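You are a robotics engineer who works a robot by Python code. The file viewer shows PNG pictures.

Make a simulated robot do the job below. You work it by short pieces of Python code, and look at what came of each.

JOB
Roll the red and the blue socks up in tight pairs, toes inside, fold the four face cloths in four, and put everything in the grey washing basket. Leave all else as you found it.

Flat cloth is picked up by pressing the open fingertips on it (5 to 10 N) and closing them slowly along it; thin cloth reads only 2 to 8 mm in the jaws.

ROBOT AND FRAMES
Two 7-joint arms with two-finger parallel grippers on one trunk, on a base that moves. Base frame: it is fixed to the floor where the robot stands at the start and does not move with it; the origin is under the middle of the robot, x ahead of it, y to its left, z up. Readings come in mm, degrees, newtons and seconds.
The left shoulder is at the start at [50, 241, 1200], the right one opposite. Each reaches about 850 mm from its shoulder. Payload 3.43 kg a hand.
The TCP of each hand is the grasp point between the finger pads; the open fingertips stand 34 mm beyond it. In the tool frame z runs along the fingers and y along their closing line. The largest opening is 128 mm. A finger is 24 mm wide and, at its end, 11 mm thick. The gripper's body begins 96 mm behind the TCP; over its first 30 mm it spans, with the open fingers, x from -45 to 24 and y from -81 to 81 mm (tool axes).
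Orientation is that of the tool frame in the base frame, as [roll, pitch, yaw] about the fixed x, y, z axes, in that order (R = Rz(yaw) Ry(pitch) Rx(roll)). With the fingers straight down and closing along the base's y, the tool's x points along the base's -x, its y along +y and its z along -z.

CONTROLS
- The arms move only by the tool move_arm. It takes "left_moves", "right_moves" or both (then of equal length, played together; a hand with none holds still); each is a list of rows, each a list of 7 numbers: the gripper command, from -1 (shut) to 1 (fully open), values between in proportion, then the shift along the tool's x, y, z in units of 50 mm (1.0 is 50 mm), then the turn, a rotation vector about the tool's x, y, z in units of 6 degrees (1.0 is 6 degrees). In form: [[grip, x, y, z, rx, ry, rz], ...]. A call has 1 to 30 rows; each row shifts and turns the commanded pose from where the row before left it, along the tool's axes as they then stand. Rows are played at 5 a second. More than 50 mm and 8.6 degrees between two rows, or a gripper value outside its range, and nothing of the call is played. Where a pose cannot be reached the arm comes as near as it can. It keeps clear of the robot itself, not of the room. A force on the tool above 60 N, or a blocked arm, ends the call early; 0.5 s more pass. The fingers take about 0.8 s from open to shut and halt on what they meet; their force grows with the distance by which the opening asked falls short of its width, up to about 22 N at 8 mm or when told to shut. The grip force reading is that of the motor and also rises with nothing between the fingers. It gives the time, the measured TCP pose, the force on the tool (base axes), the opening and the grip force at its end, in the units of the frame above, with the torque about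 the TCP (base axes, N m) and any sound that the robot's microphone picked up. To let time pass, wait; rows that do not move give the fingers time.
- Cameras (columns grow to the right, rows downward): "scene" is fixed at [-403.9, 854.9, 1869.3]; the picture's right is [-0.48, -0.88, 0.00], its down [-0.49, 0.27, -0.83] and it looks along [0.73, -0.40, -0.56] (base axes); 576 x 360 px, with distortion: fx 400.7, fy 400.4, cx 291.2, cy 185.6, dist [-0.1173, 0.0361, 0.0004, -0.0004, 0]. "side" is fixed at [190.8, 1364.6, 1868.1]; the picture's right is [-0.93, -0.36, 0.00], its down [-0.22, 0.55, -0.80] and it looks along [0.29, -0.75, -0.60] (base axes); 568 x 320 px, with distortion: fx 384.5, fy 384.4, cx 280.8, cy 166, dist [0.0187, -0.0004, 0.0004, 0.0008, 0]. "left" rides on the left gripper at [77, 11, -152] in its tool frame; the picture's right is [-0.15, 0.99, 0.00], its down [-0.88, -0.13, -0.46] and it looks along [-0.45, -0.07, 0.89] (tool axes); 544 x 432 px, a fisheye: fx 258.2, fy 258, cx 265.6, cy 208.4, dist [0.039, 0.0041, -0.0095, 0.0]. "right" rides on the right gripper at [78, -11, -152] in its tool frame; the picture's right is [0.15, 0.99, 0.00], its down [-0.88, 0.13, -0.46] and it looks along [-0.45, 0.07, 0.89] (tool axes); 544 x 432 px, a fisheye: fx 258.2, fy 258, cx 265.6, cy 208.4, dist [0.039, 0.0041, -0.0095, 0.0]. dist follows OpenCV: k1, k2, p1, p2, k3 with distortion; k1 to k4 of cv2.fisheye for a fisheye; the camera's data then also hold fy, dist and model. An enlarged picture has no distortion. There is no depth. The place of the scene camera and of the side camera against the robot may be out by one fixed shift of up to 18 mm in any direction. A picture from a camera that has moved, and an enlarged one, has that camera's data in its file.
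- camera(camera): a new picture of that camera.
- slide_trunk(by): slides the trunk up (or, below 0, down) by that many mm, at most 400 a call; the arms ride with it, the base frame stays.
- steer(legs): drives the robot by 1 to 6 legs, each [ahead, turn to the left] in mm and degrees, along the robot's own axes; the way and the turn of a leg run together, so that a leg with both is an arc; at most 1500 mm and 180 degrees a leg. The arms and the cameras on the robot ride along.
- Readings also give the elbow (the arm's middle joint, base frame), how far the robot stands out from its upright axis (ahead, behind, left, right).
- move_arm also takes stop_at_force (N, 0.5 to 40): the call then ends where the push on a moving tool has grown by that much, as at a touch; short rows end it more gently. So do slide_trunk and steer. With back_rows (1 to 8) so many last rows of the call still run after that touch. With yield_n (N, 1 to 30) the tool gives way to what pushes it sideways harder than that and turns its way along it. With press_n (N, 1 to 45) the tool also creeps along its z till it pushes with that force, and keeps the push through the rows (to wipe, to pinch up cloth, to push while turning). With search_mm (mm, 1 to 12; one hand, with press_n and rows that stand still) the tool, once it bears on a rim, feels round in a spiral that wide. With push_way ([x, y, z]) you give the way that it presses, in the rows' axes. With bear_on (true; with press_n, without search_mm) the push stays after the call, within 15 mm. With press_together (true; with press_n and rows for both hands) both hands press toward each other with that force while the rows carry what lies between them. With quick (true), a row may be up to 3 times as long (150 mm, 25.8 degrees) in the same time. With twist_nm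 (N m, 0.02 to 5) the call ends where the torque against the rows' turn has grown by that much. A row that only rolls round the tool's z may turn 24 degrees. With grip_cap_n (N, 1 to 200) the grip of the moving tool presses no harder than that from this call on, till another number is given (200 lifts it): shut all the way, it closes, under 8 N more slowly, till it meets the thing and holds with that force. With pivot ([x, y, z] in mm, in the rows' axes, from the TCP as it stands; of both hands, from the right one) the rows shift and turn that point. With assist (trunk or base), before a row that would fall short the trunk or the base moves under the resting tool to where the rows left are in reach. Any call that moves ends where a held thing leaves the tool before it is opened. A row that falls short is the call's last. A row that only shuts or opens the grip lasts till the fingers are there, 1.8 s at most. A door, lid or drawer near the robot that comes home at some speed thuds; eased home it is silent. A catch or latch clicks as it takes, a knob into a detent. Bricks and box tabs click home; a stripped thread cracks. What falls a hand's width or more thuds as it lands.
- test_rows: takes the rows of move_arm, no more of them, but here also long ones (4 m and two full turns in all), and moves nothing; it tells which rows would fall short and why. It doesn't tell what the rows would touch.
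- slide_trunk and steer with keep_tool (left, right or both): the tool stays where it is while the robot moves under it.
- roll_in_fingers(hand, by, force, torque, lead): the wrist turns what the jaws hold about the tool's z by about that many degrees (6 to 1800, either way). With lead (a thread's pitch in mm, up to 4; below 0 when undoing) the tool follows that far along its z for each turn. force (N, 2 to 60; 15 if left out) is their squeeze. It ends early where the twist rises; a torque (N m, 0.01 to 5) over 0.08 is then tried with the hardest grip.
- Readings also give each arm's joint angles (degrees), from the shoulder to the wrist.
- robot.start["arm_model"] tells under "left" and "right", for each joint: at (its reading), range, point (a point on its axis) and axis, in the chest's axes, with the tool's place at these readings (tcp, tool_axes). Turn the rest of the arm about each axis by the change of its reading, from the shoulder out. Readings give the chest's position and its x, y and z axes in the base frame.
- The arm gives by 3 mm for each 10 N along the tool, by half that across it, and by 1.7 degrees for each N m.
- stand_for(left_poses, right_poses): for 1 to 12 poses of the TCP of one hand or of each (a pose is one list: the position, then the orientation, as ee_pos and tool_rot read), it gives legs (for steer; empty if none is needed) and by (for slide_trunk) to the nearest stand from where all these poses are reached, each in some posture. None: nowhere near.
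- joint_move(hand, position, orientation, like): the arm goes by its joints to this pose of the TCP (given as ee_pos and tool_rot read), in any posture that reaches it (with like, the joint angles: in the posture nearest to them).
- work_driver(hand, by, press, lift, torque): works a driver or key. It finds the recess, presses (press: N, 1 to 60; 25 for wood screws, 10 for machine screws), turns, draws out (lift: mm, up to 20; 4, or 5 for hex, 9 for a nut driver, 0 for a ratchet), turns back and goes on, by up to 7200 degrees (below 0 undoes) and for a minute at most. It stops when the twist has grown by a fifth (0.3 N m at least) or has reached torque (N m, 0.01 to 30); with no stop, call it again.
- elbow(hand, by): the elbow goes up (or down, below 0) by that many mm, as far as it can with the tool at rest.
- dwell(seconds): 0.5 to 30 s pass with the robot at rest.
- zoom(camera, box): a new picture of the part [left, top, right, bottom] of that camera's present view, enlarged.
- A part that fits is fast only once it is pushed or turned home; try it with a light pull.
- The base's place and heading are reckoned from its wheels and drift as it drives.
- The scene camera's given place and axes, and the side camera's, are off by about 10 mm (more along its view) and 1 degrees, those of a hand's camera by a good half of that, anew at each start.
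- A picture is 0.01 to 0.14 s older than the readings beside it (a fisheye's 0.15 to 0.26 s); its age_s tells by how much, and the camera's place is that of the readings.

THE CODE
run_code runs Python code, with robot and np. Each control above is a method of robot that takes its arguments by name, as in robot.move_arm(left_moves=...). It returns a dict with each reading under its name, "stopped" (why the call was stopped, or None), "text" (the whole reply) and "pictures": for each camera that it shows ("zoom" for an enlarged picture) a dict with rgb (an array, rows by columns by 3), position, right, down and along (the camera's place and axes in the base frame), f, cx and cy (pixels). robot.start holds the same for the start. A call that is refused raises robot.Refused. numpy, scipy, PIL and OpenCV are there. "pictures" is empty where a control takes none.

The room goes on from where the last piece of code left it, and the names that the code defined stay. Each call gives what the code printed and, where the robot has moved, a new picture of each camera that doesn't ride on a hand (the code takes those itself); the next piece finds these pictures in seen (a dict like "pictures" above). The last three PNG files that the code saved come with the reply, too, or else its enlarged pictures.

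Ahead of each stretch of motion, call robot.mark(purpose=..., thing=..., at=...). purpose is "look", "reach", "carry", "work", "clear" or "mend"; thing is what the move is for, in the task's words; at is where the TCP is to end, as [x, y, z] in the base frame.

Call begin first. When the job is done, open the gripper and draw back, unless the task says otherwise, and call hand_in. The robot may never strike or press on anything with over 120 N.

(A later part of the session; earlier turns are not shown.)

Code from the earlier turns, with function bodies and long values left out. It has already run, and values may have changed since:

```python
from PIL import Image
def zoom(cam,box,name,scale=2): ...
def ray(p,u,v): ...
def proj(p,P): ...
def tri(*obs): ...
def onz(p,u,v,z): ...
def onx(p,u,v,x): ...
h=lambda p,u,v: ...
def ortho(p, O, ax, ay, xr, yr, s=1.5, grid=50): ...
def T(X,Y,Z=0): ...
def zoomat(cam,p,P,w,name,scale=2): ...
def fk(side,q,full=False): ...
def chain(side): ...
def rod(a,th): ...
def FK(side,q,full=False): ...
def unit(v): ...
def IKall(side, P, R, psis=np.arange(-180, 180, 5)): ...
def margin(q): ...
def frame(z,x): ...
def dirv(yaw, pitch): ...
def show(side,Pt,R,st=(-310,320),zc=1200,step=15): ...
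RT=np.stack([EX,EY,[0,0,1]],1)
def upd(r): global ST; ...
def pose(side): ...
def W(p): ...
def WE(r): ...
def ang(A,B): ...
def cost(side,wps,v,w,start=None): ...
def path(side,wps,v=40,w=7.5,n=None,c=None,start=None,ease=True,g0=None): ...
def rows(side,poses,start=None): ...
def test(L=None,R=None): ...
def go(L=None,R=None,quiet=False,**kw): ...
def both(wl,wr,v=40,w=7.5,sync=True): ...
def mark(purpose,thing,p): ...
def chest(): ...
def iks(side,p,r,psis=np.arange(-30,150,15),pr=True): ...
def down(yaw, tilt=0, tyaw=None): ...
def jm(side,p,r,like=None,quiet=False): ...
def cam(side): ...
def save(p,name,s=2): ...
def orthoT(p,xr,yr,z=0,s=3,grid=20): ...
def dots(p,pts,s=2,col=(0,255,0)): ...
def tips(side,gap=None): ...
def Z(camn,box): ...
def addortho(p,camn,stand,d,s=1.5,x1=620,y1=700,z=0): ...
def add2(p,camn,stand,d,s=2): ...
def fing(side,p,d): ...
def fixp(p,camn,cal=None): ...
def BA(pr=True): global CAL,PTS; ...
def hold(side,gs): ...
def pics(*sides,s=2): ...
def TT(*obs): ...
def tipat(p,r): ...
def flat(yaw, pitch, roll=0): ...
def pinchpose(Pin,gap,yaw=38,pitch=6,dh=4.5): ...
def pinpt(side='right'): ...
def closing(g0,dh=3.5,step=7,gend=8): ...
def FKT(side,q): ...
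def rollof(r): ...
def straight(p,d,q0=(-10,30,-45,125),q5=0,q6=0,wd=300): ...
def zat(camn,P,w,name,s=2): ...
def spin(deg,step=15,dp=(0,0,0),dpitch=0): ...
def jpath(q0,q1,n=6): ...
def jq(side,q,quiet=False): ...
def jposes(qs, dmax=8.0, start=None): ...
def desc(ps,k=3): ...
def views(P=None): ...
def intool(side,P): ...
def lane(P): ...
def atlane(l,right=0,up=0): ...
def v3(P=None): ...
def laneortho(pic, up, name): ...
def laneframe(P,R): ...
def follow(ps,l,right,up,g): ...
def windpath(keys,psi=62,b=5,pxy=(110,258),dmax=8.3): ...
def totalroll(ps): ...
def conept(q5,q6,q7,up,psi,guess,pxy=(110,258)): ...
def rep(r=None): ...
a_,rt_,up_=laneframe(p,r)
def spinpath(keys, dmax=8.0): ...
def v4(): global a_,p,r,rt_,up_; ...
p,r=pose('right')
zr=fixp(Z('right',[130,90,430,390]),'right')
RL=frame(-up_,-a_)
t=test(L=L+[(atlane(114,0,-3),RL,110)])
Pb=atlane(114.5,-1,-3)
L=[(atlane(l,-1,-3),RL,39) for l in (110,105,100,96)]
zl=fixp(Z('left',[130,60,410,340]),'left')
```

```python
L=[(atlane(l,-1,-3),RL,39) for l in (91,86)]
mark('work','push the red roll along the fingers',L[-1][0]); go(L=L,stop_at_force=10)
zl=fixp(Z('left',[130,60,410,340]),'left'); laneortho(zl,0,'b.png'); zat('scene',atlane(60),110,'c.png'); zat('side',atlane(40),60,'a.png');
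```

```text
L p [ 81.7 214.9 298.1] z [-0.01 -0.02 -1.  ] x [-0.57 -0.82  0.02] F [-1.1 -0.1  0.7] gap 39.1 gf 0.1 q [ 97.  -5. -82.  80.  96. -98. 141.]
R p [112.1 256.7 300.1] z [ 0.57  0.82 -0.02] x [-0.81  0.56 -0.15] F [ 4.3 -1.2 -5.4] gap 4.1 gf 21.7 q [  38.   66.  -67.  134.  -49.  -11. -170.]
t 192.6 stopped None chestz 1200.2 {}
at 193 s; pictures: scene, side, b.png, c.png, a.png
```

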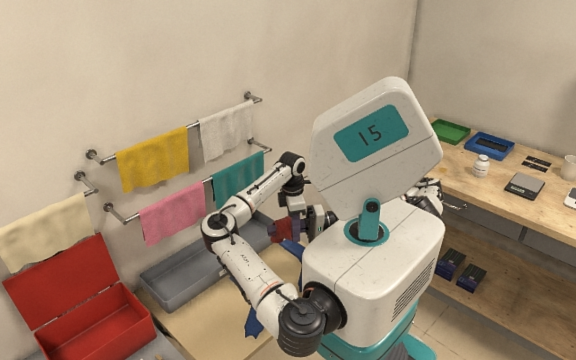

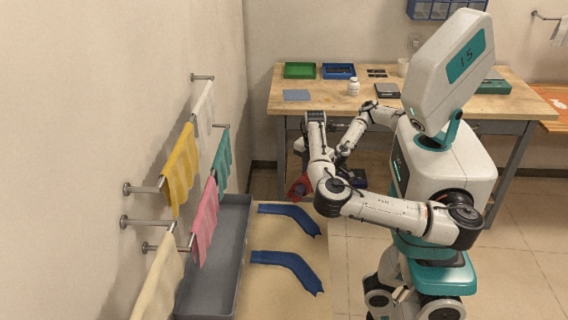

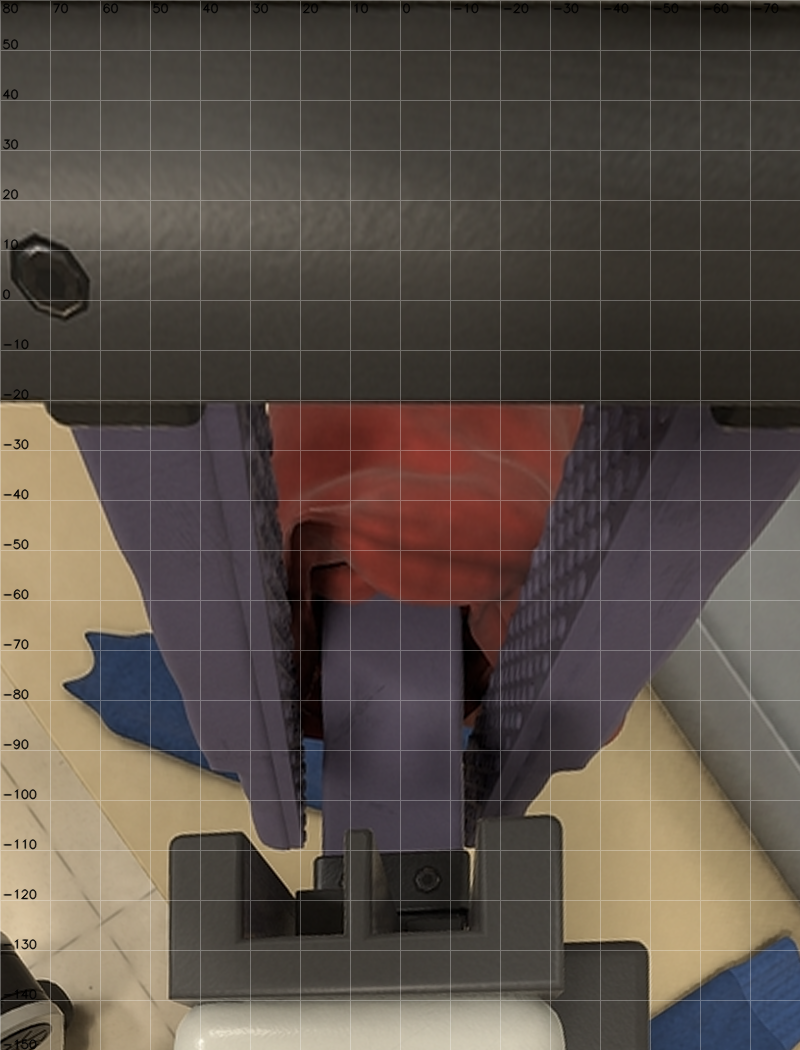

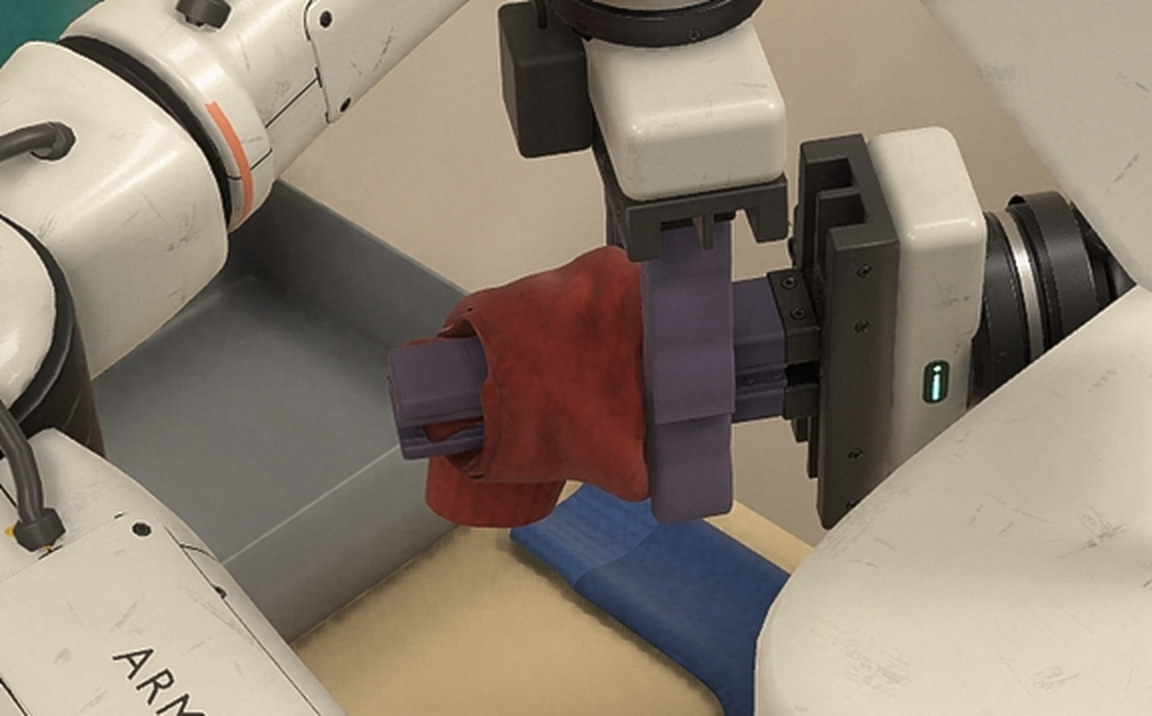

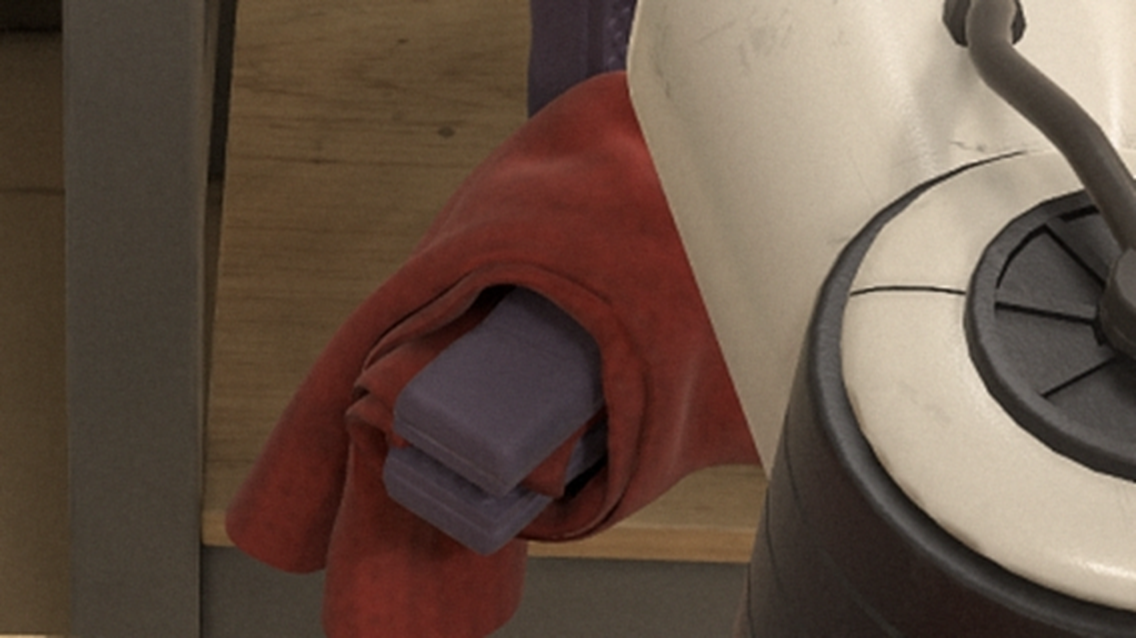

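```python
mark('work','push the red roll along the fingers',atlane(60,-1,-3))
go(R=hold('right',[9.5]),quiet=True)
L=[(atlane(l,-1,-3),RL,39) for l in (81,76,71,66,61)]
go(L=L,stop_at_force=10)
zl=fixp(Z('left',[130,60,410,340]),'left'); laneortho(zl,0,'b.png'); zat('scene',atlane(40),110,'c.png'); zat('side',atlane(20),60,'a.png');
```

```text
L p [ 95.3 234.8 298. ] z [-0.01 -0.01 -1.  ] x [-0.57 -0.82  0.02] F [0.3 0.9 0.4] gap 39.1 gf 0.4 q [ 97.  -2. -81.  82.  96. -98. 139.]
R p [112.  256.5 300.2] z [ 0.57  0.82 -0.02] x [-0.81  0.56 -0.15] F [ 2.9 -1.7 -5.7] gap 4.8 gf 1.7 q [  38.   66.  -67.  134.  -49.  -11. -170.]
t 199.8 stopped None chestz 1200.2 {}
at 200 s; pictures: scene, side, b.png, c.png, a.png
```

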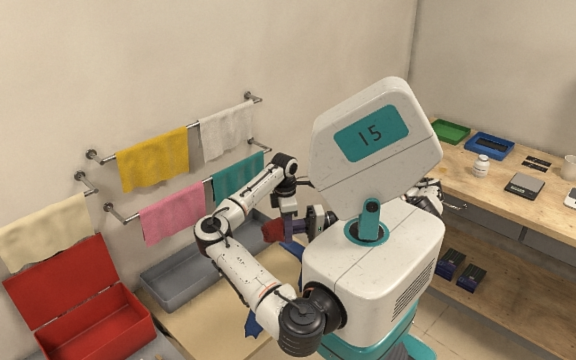

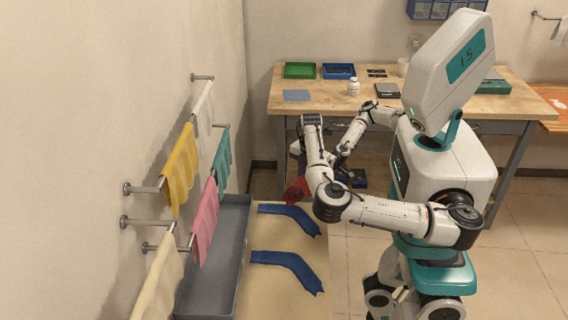

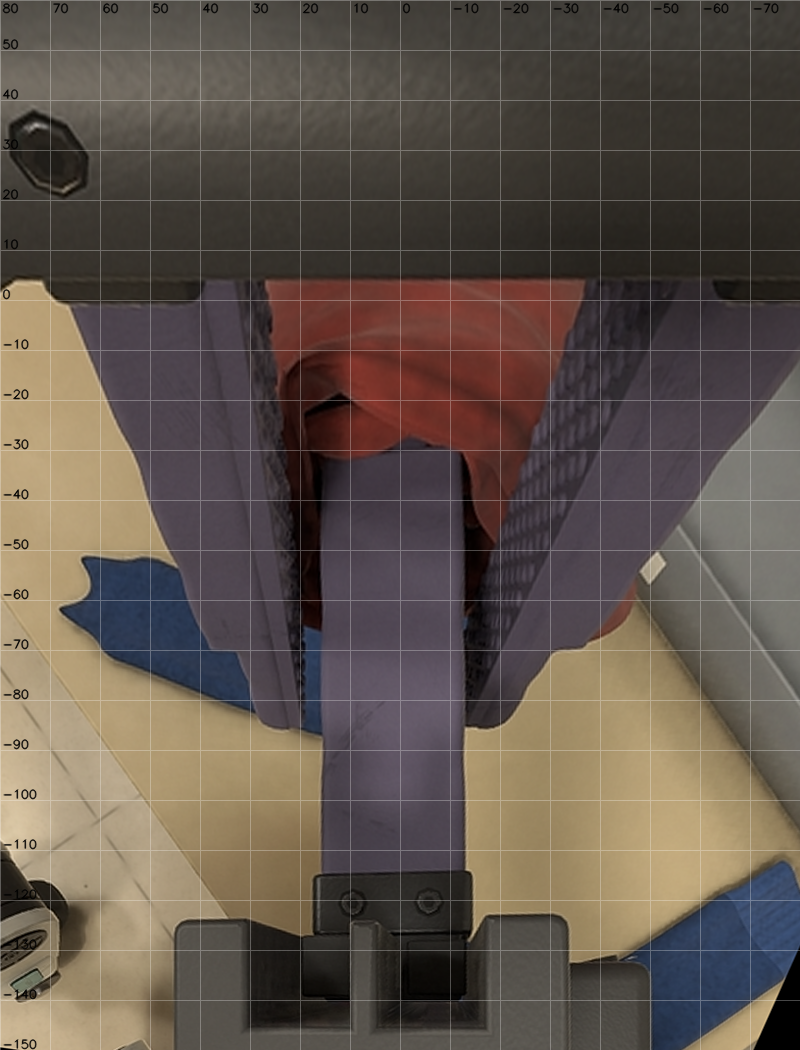

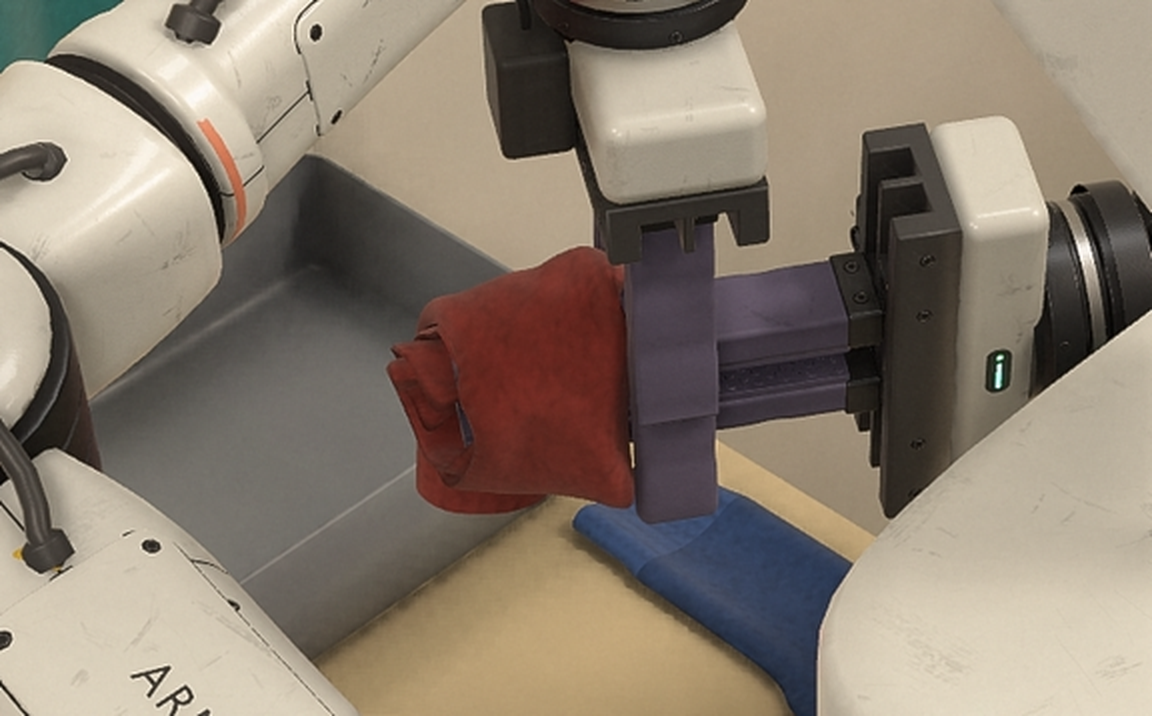

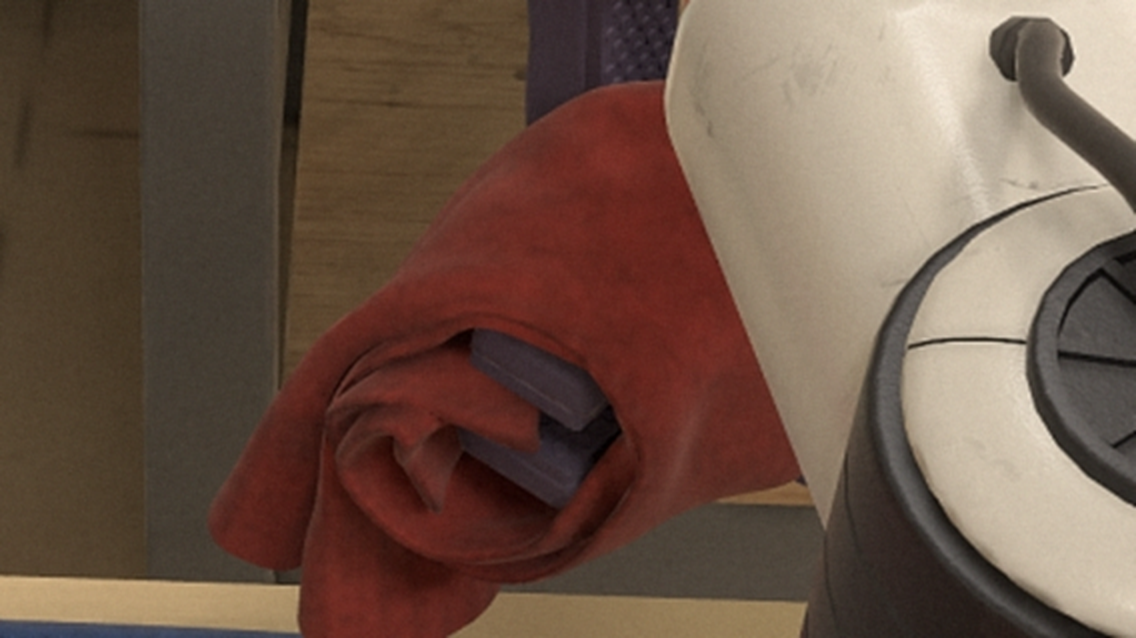

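```python
L=[(atlane(l,-1,-3),RL,39) for l in (56,51,45,39)]
mark('work','push the red roll along the fingers',L[-1][0]); go(L=L,stop_at_force=10)
zl=fixp(Z('left',[130,60,410,340]),'left'); laneortho(zl,0,'b.png'); zat('scene',atlane(20),110,'c.png'); zat('side',atlane(0),60,'a.png');
```

```text
L p [108.3 252.5 297.4] z [-0.01 -0.01 -1.  ] x [-0.58 -0.82  0.02] F [0.6 1.4 0.3] gap 39.1 gf 0.1 q [ 96.   1. -81.  82.  96. -99. 137.]
R p [112.1 256.6 300.2] z [ 0.57  0.82 -0.02] x [-0.81  0.56 -0.15] F [ 2.9 -1.7 -5.7] gap 8.8 gf 0.0 q [  38.   66.  -67.  134.  -49.  -11. -170.]
t 201.5 stopped None chestz 1200.2 {}
at 202 s; pictures: scene, side, b.png, c.png, a.png
```

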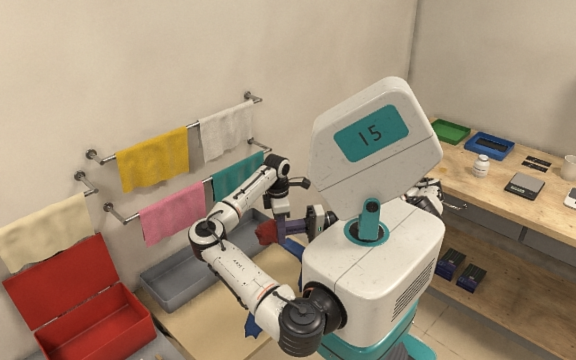

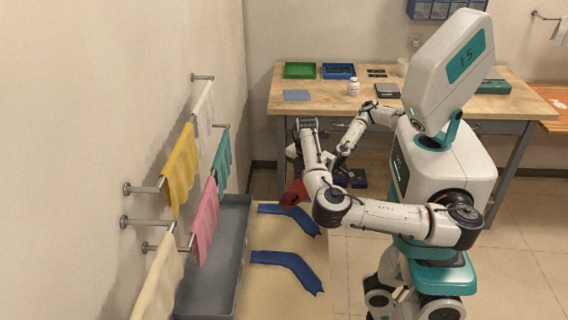

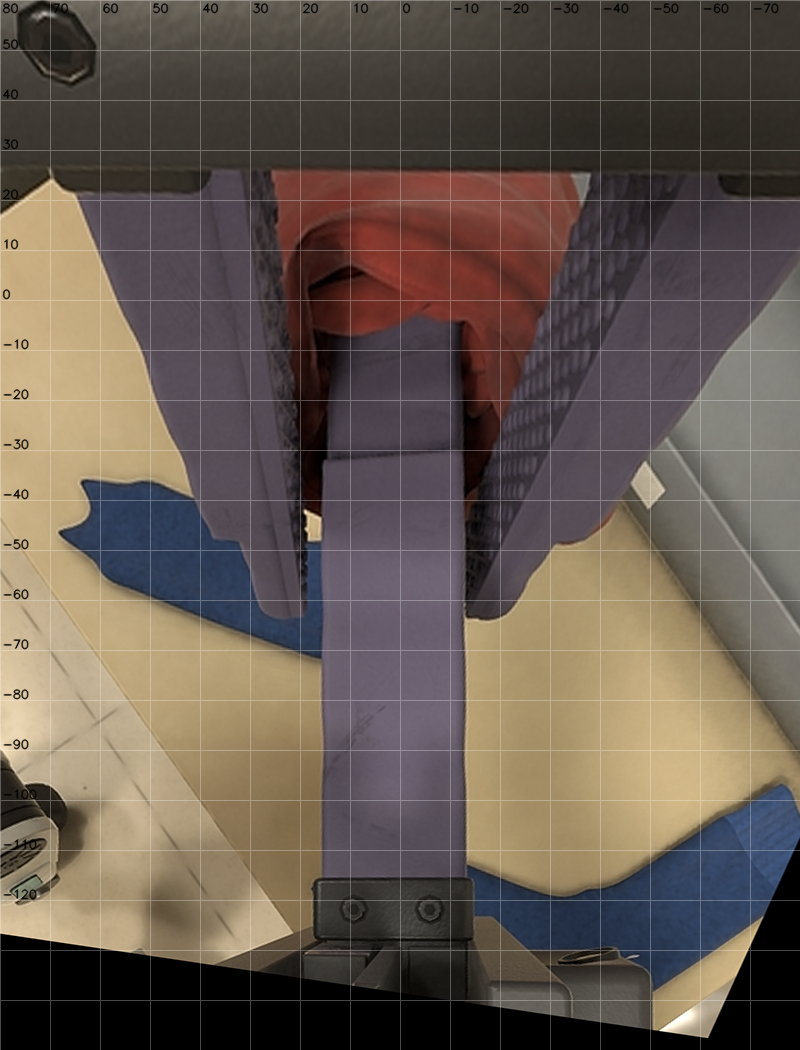

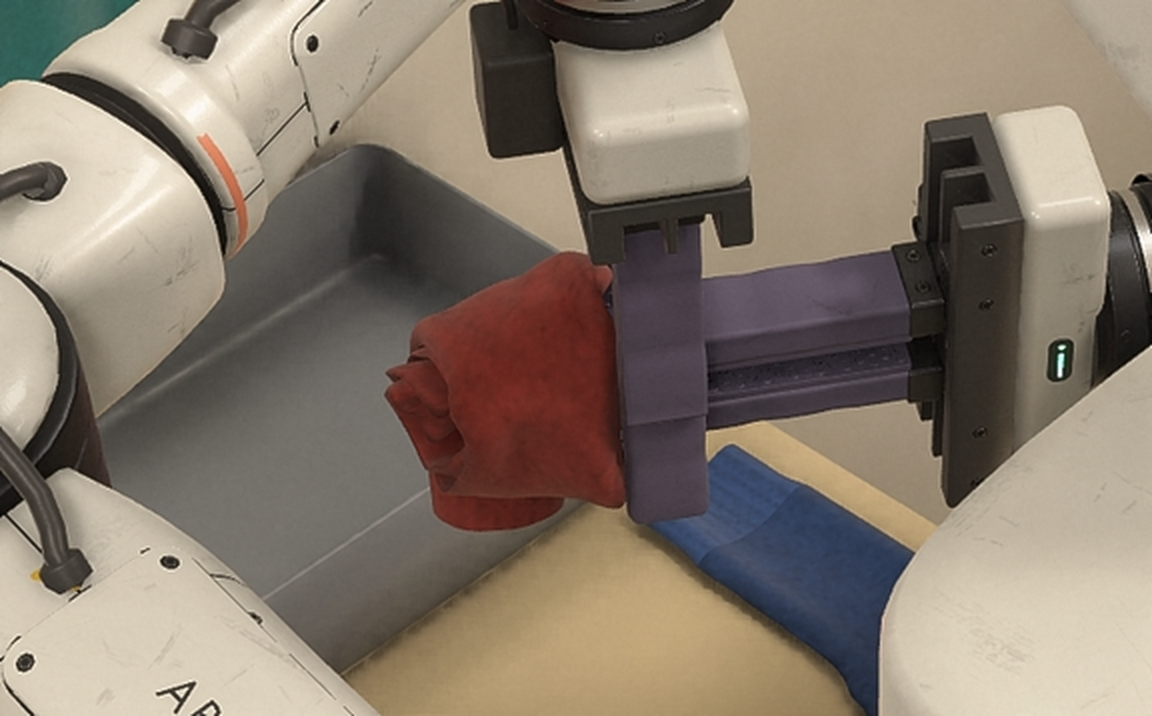

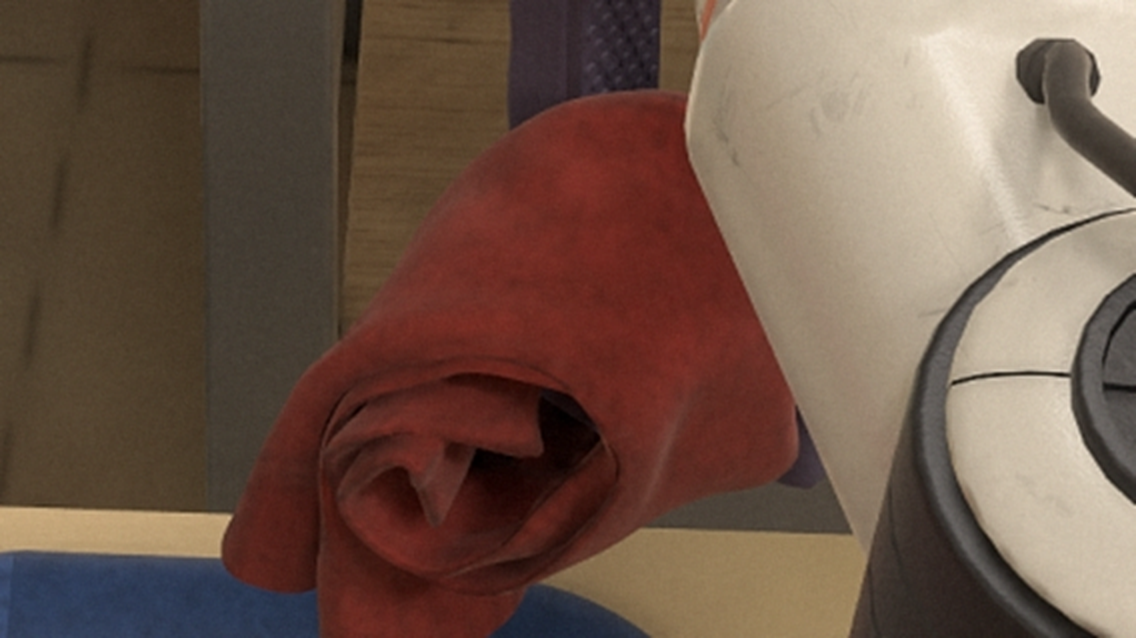

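```python
Pg=atlane(-14.5,2,-11)
mark('reach','rolled red socks',Pg)
go(R=hold('right',[0]),quiet=True)
P0=atlane(39,-1,-3)
L=[(P0+(-a_)*2,RL,70),(P0+(-a_)*3,RL,100),(P0+(-a_)*3,RL,108),(P0+(-a_)*2,RL,108)]
L+=path('left',[(Pg,RL,108)],v=20,start=(L[-1][0],RL),g0=108)
go(L=L)
zl=fixp(Z('left',[130,60,410,340]),'left'); laneortho(zl,0,'b.png'); zat('scene',atlane(0),110,'c.png'); zat('side',atlane(0),60,'a.png');
```

```text
L p [141.6 295.9 287.1] z [-0.02 -0.02 -1.  ] x [-0.57 -0.82  0.02] F [-0.6 -0.4  0. ] gap 108.5 gf 0.1 q [ 94.   7. -82.  82.  94. -99. 130.]
R p [112.2 256.6 300.1] z [ 0.57  0.82 -0.02] x [-0.81  0.56 -0.15] F [ 2.7 -1.2 -5.1] gap 3.1 gf 21.3 q [  38.   66.  -67.  134.  -49.  -11. -170.]
t 205.4 stopped None chestz 1200.2 {}
at 207 s; pictures: scene, side, b.png, c.png, a.png
```

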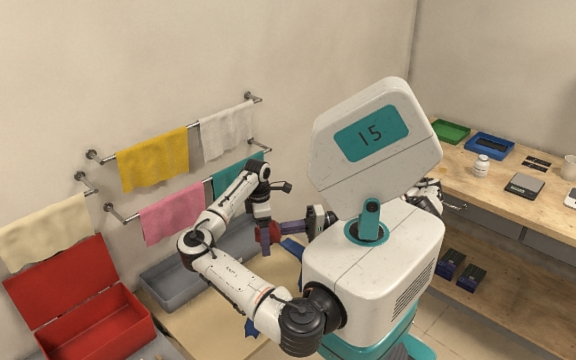

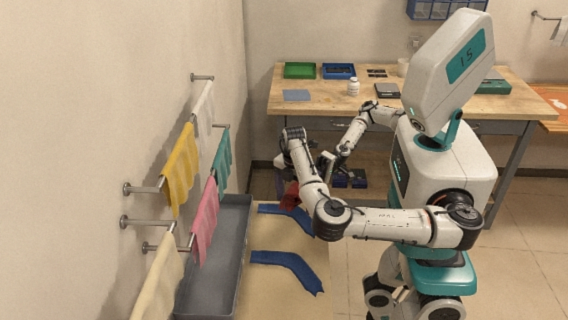

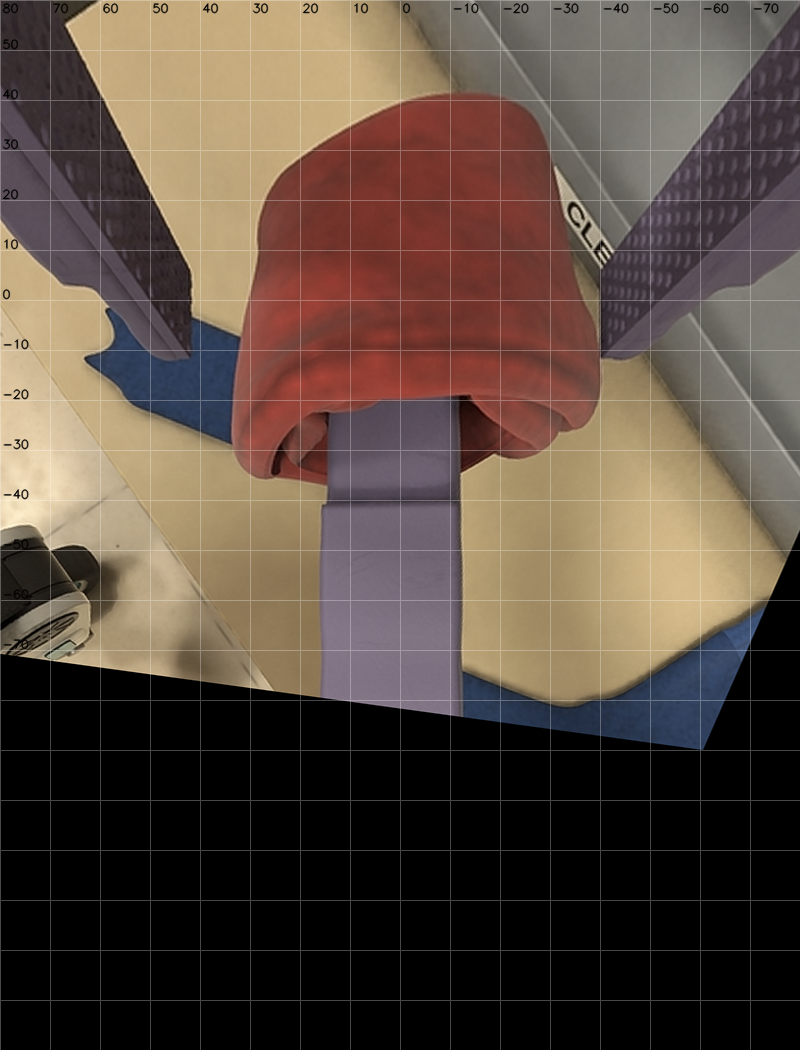

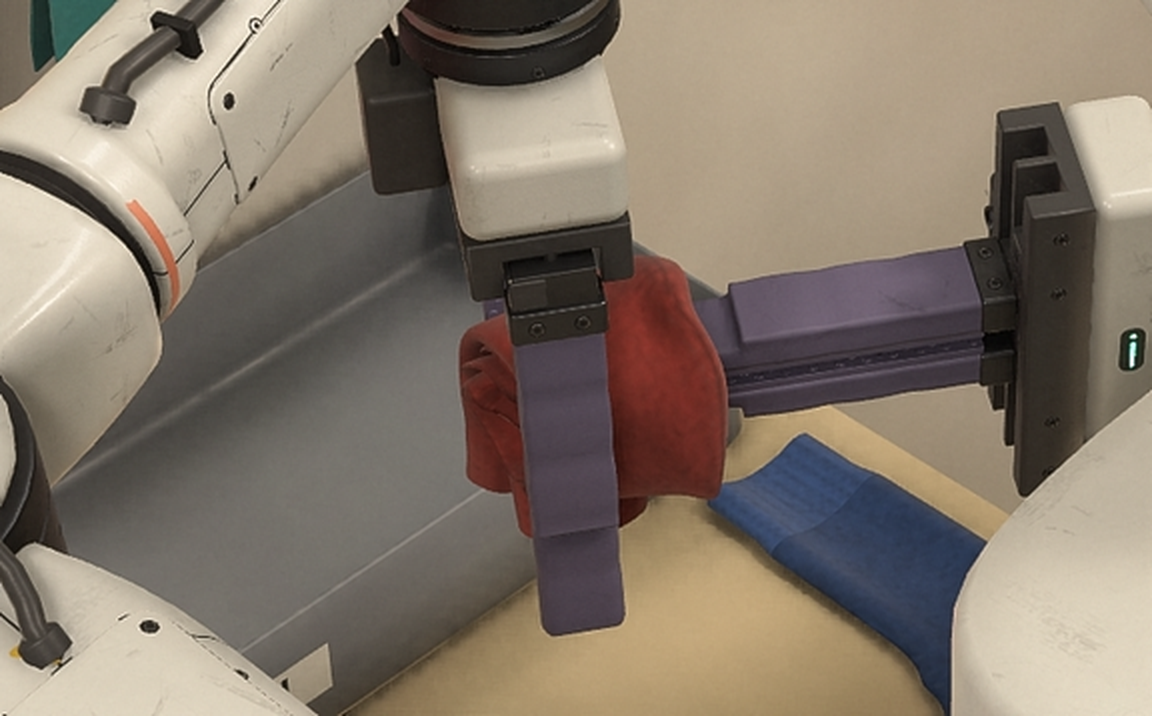

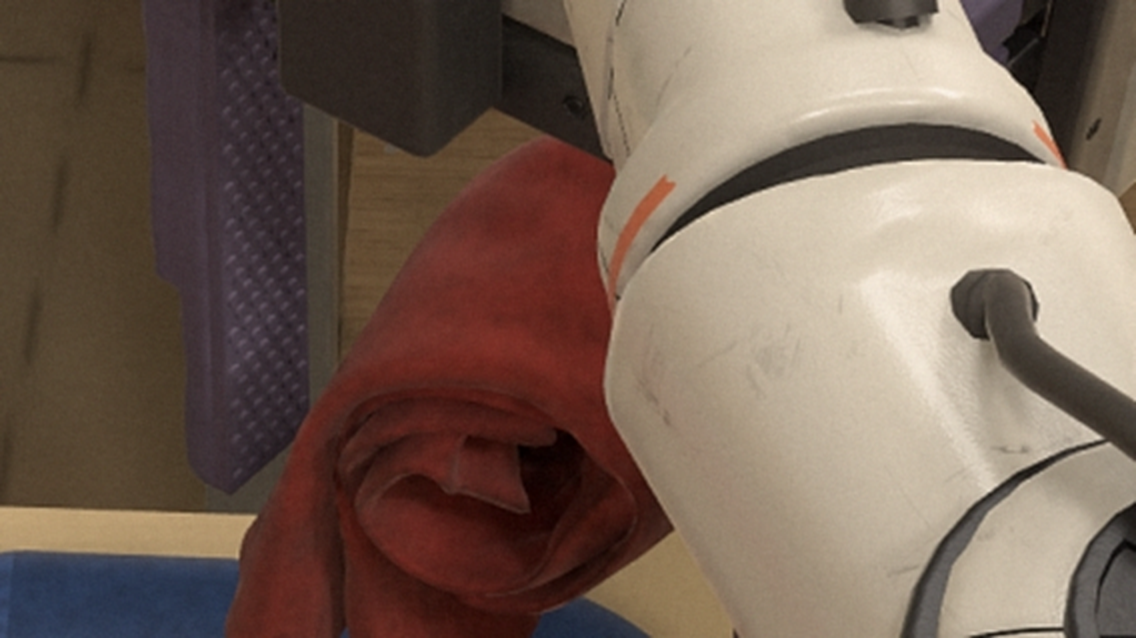

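```python
mark('reach','rolled red socks',Pg)
go(L=hold('left',[75,55,40,28,0,0,0,0]),grip_cap_n=8)
zl=fixp(Z('left',[130,60,410,340]),'left'); laneortho(zl,0,'b.png'); zat('scene',atlane(0),110,'c.png'); zat('side',atlane(0,0,-20),70,'a.png');
```

```text
L p [142.4 296.4 287.4] z [-0.01 -0.02 -1.  ] x [-0.57 -0.82  0.02] F [3.9 1.3 0. ] gap 33.0 gf 4.3 q [ 94.   8. -81.  82.  94. -99. 130.]
R p [110.5 256.7 300.4] z [ 0.57  0.82 -0.02] x [-0.82  0.56 -0.14] F [ 0.5 -2.8 -5.4] gap 3.1 gf 21.7 q [  38.   66.  -67.  134.  -50.  -10. -170.]
t 213.5 stopped None chestz 1200.2 {}
at 214 s; pictures: scene, side, b.png, c.png, a.png
```

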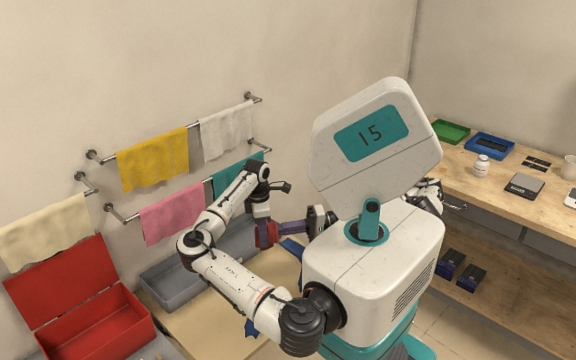

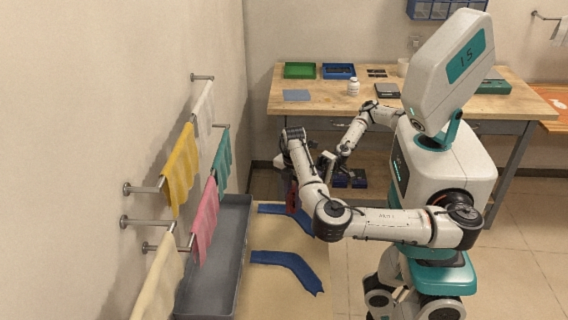

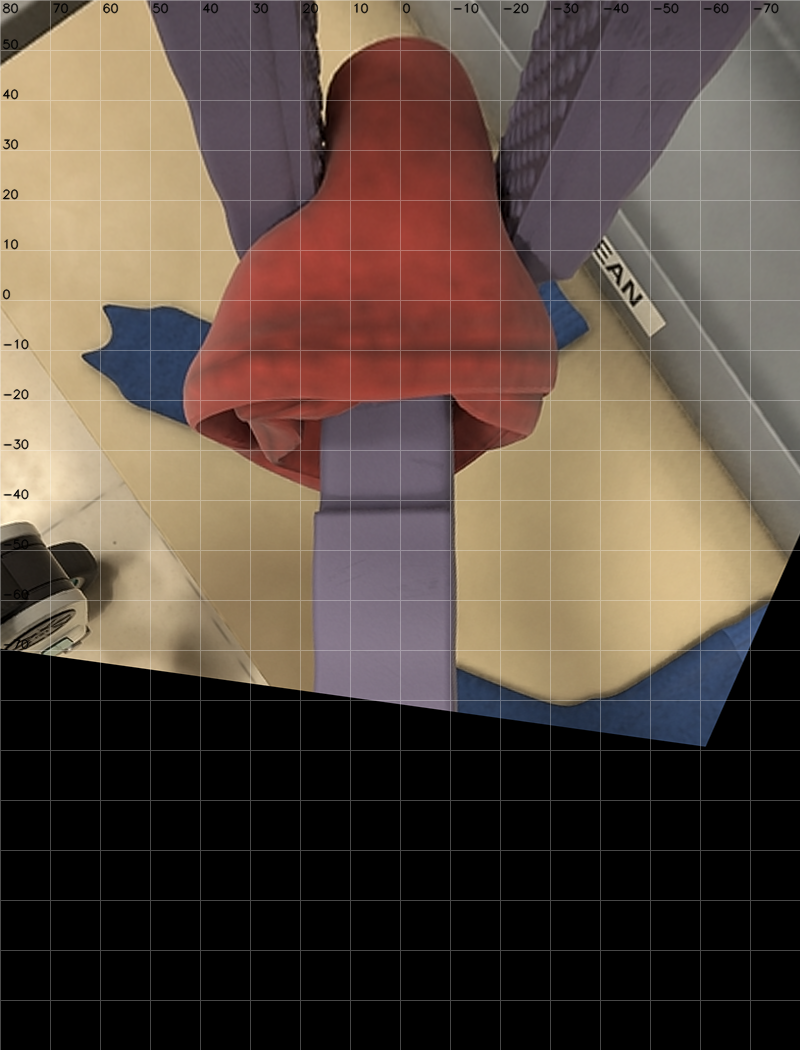

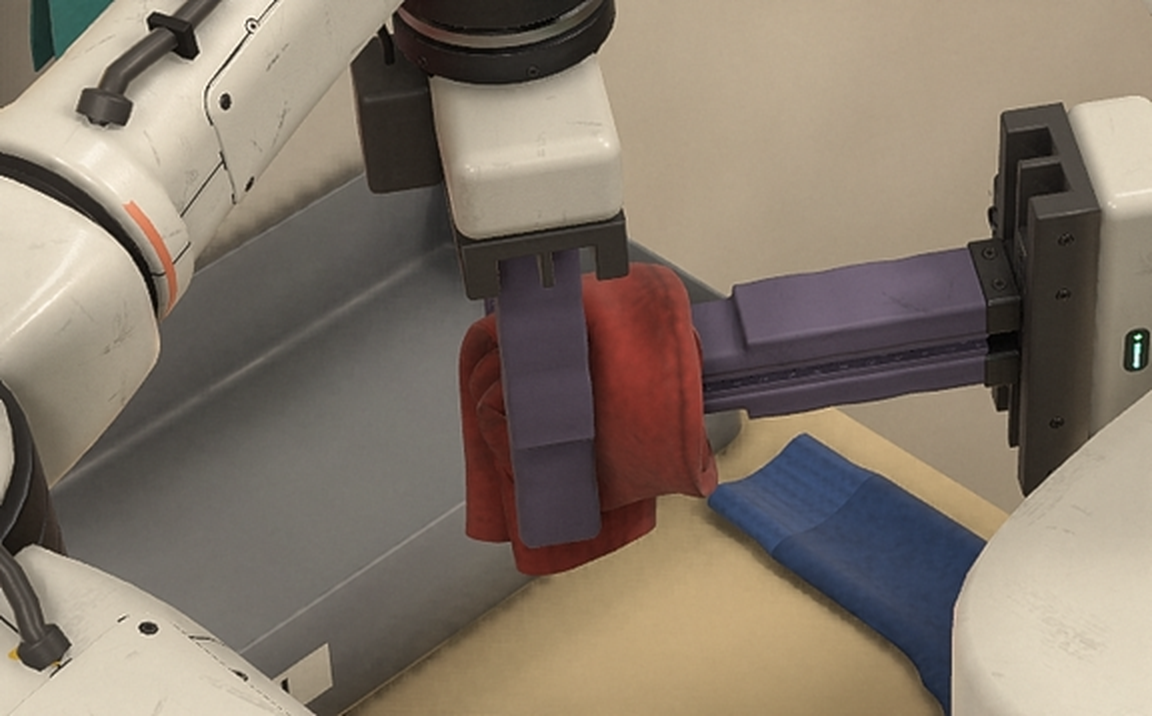

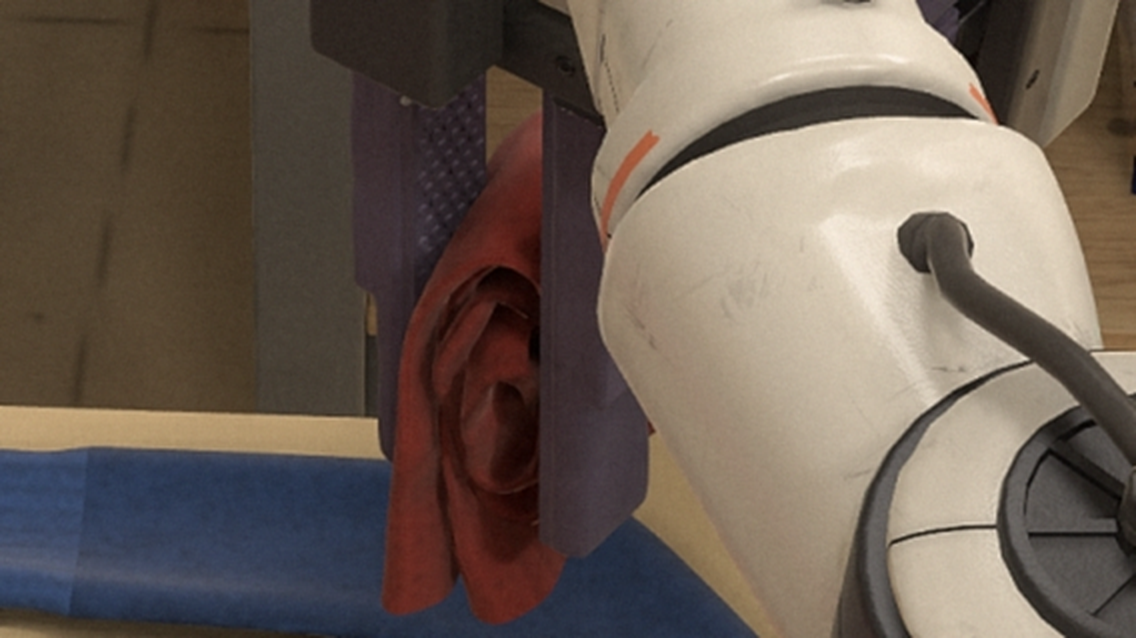

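```python
mark('carry','rolled red socks',atlane(-25,2,-11))
go(R=hold('right',[9]),quiet=True)
pl_,rl_=pose('left')
L=[(pl_+a_*d,rl_,g) for d,g in ((2,16),(4,16),(6,8),(8,8),(10,0),(10,0),(10,0))]
go(L=L)
zl=fixp(Z('left',[130,60,410,340]),'left'); laneortho(zl,0,'b.png'); zat('scene',atlane(0),110,'c.png'); zat('side',atlane(0,0,-20),70,'a.png');
```

```text
L p [147.6 303.7 287.5] z [-0.02 -0.02 -1.  ] x [-0.57 -0.82  0.03] F [2.4 0.4 0.7] gap 13.9 gf 6.2 q [ 94.   9. -82.  82.  94. -99. 129.]
R p [111.3 256.8 300.6] z [ 0.57  0.82 -0.02] x [-0.81  0.57 -0.14] F [ 1.5 -0.5 -5.5] gap 8.2 gf 0.0 q [  38.   66.  -67.  134.  -49.  -11. -170.]
t 217.9 stopped None chestz 1201.3 {}
at 218 s; pictures: scene, side, b.png, c.png, a.png
```

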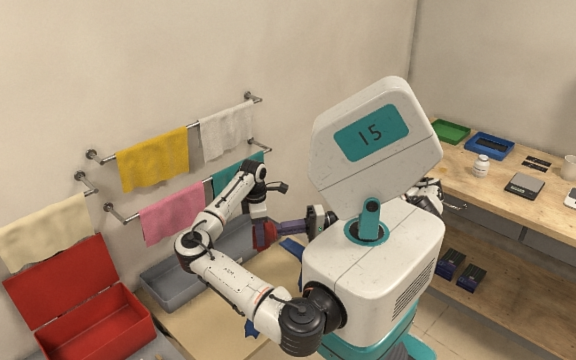

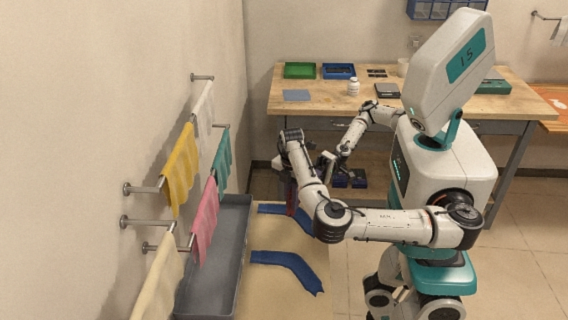

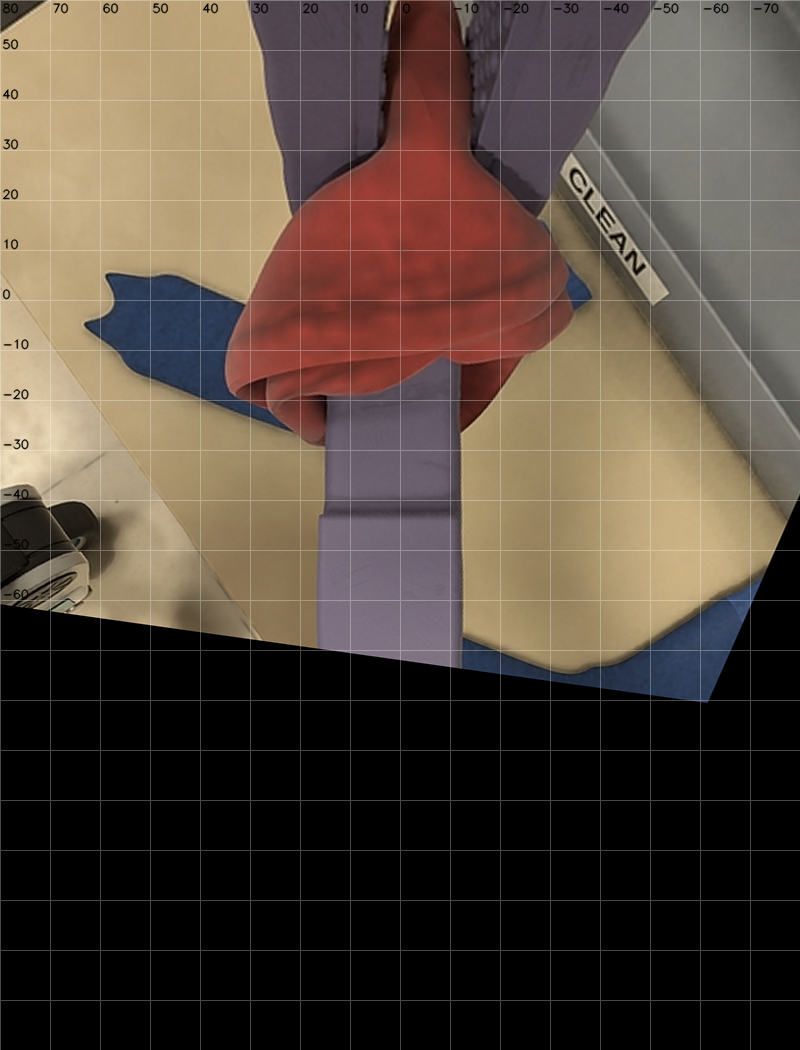

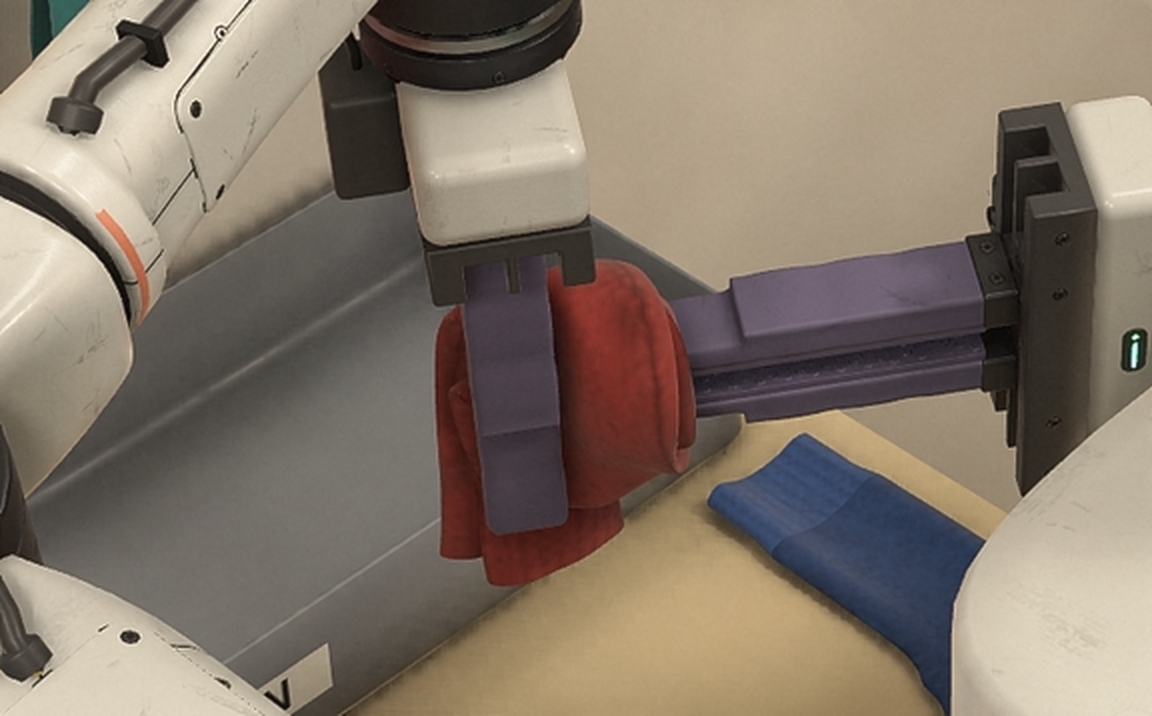

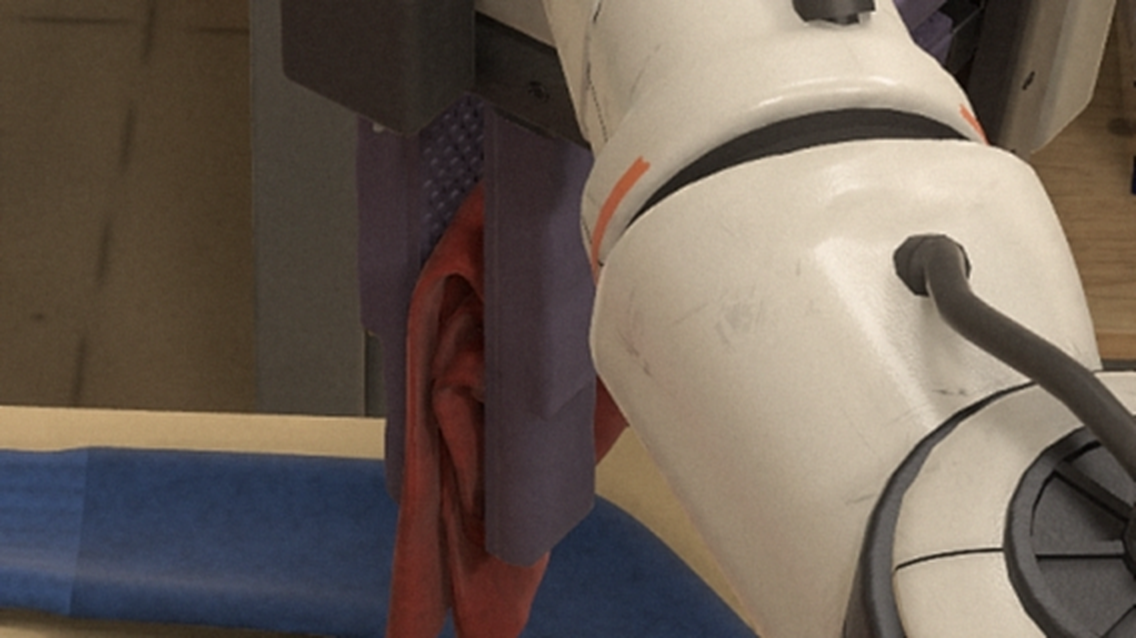

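```python
pl_,rl_=pose('left')
def basketpath(Y,tilt=35):
    Rb=down(90,tilt,0)
    return [(pl_+a_*45,rl_,0),((245,430,235),down(75,18,0),0),((335,Y-5,165),Rb,0),((358,Y,135),Rb,0),((376,Y,100),Rb,0),((398,Y,72),Rb,0),((432,Y,50),Rb,0)]
L=path('left',basketpath(545),v=30); test(L=L)
zs=zat('side',(410,480,20),150,'a.png'); zat('scene',(410,520,20),150,'b.png');
```

```text
test 18 rows: every row is in reach
at 218 s; pictures: scene, side, a.png, b.png
```

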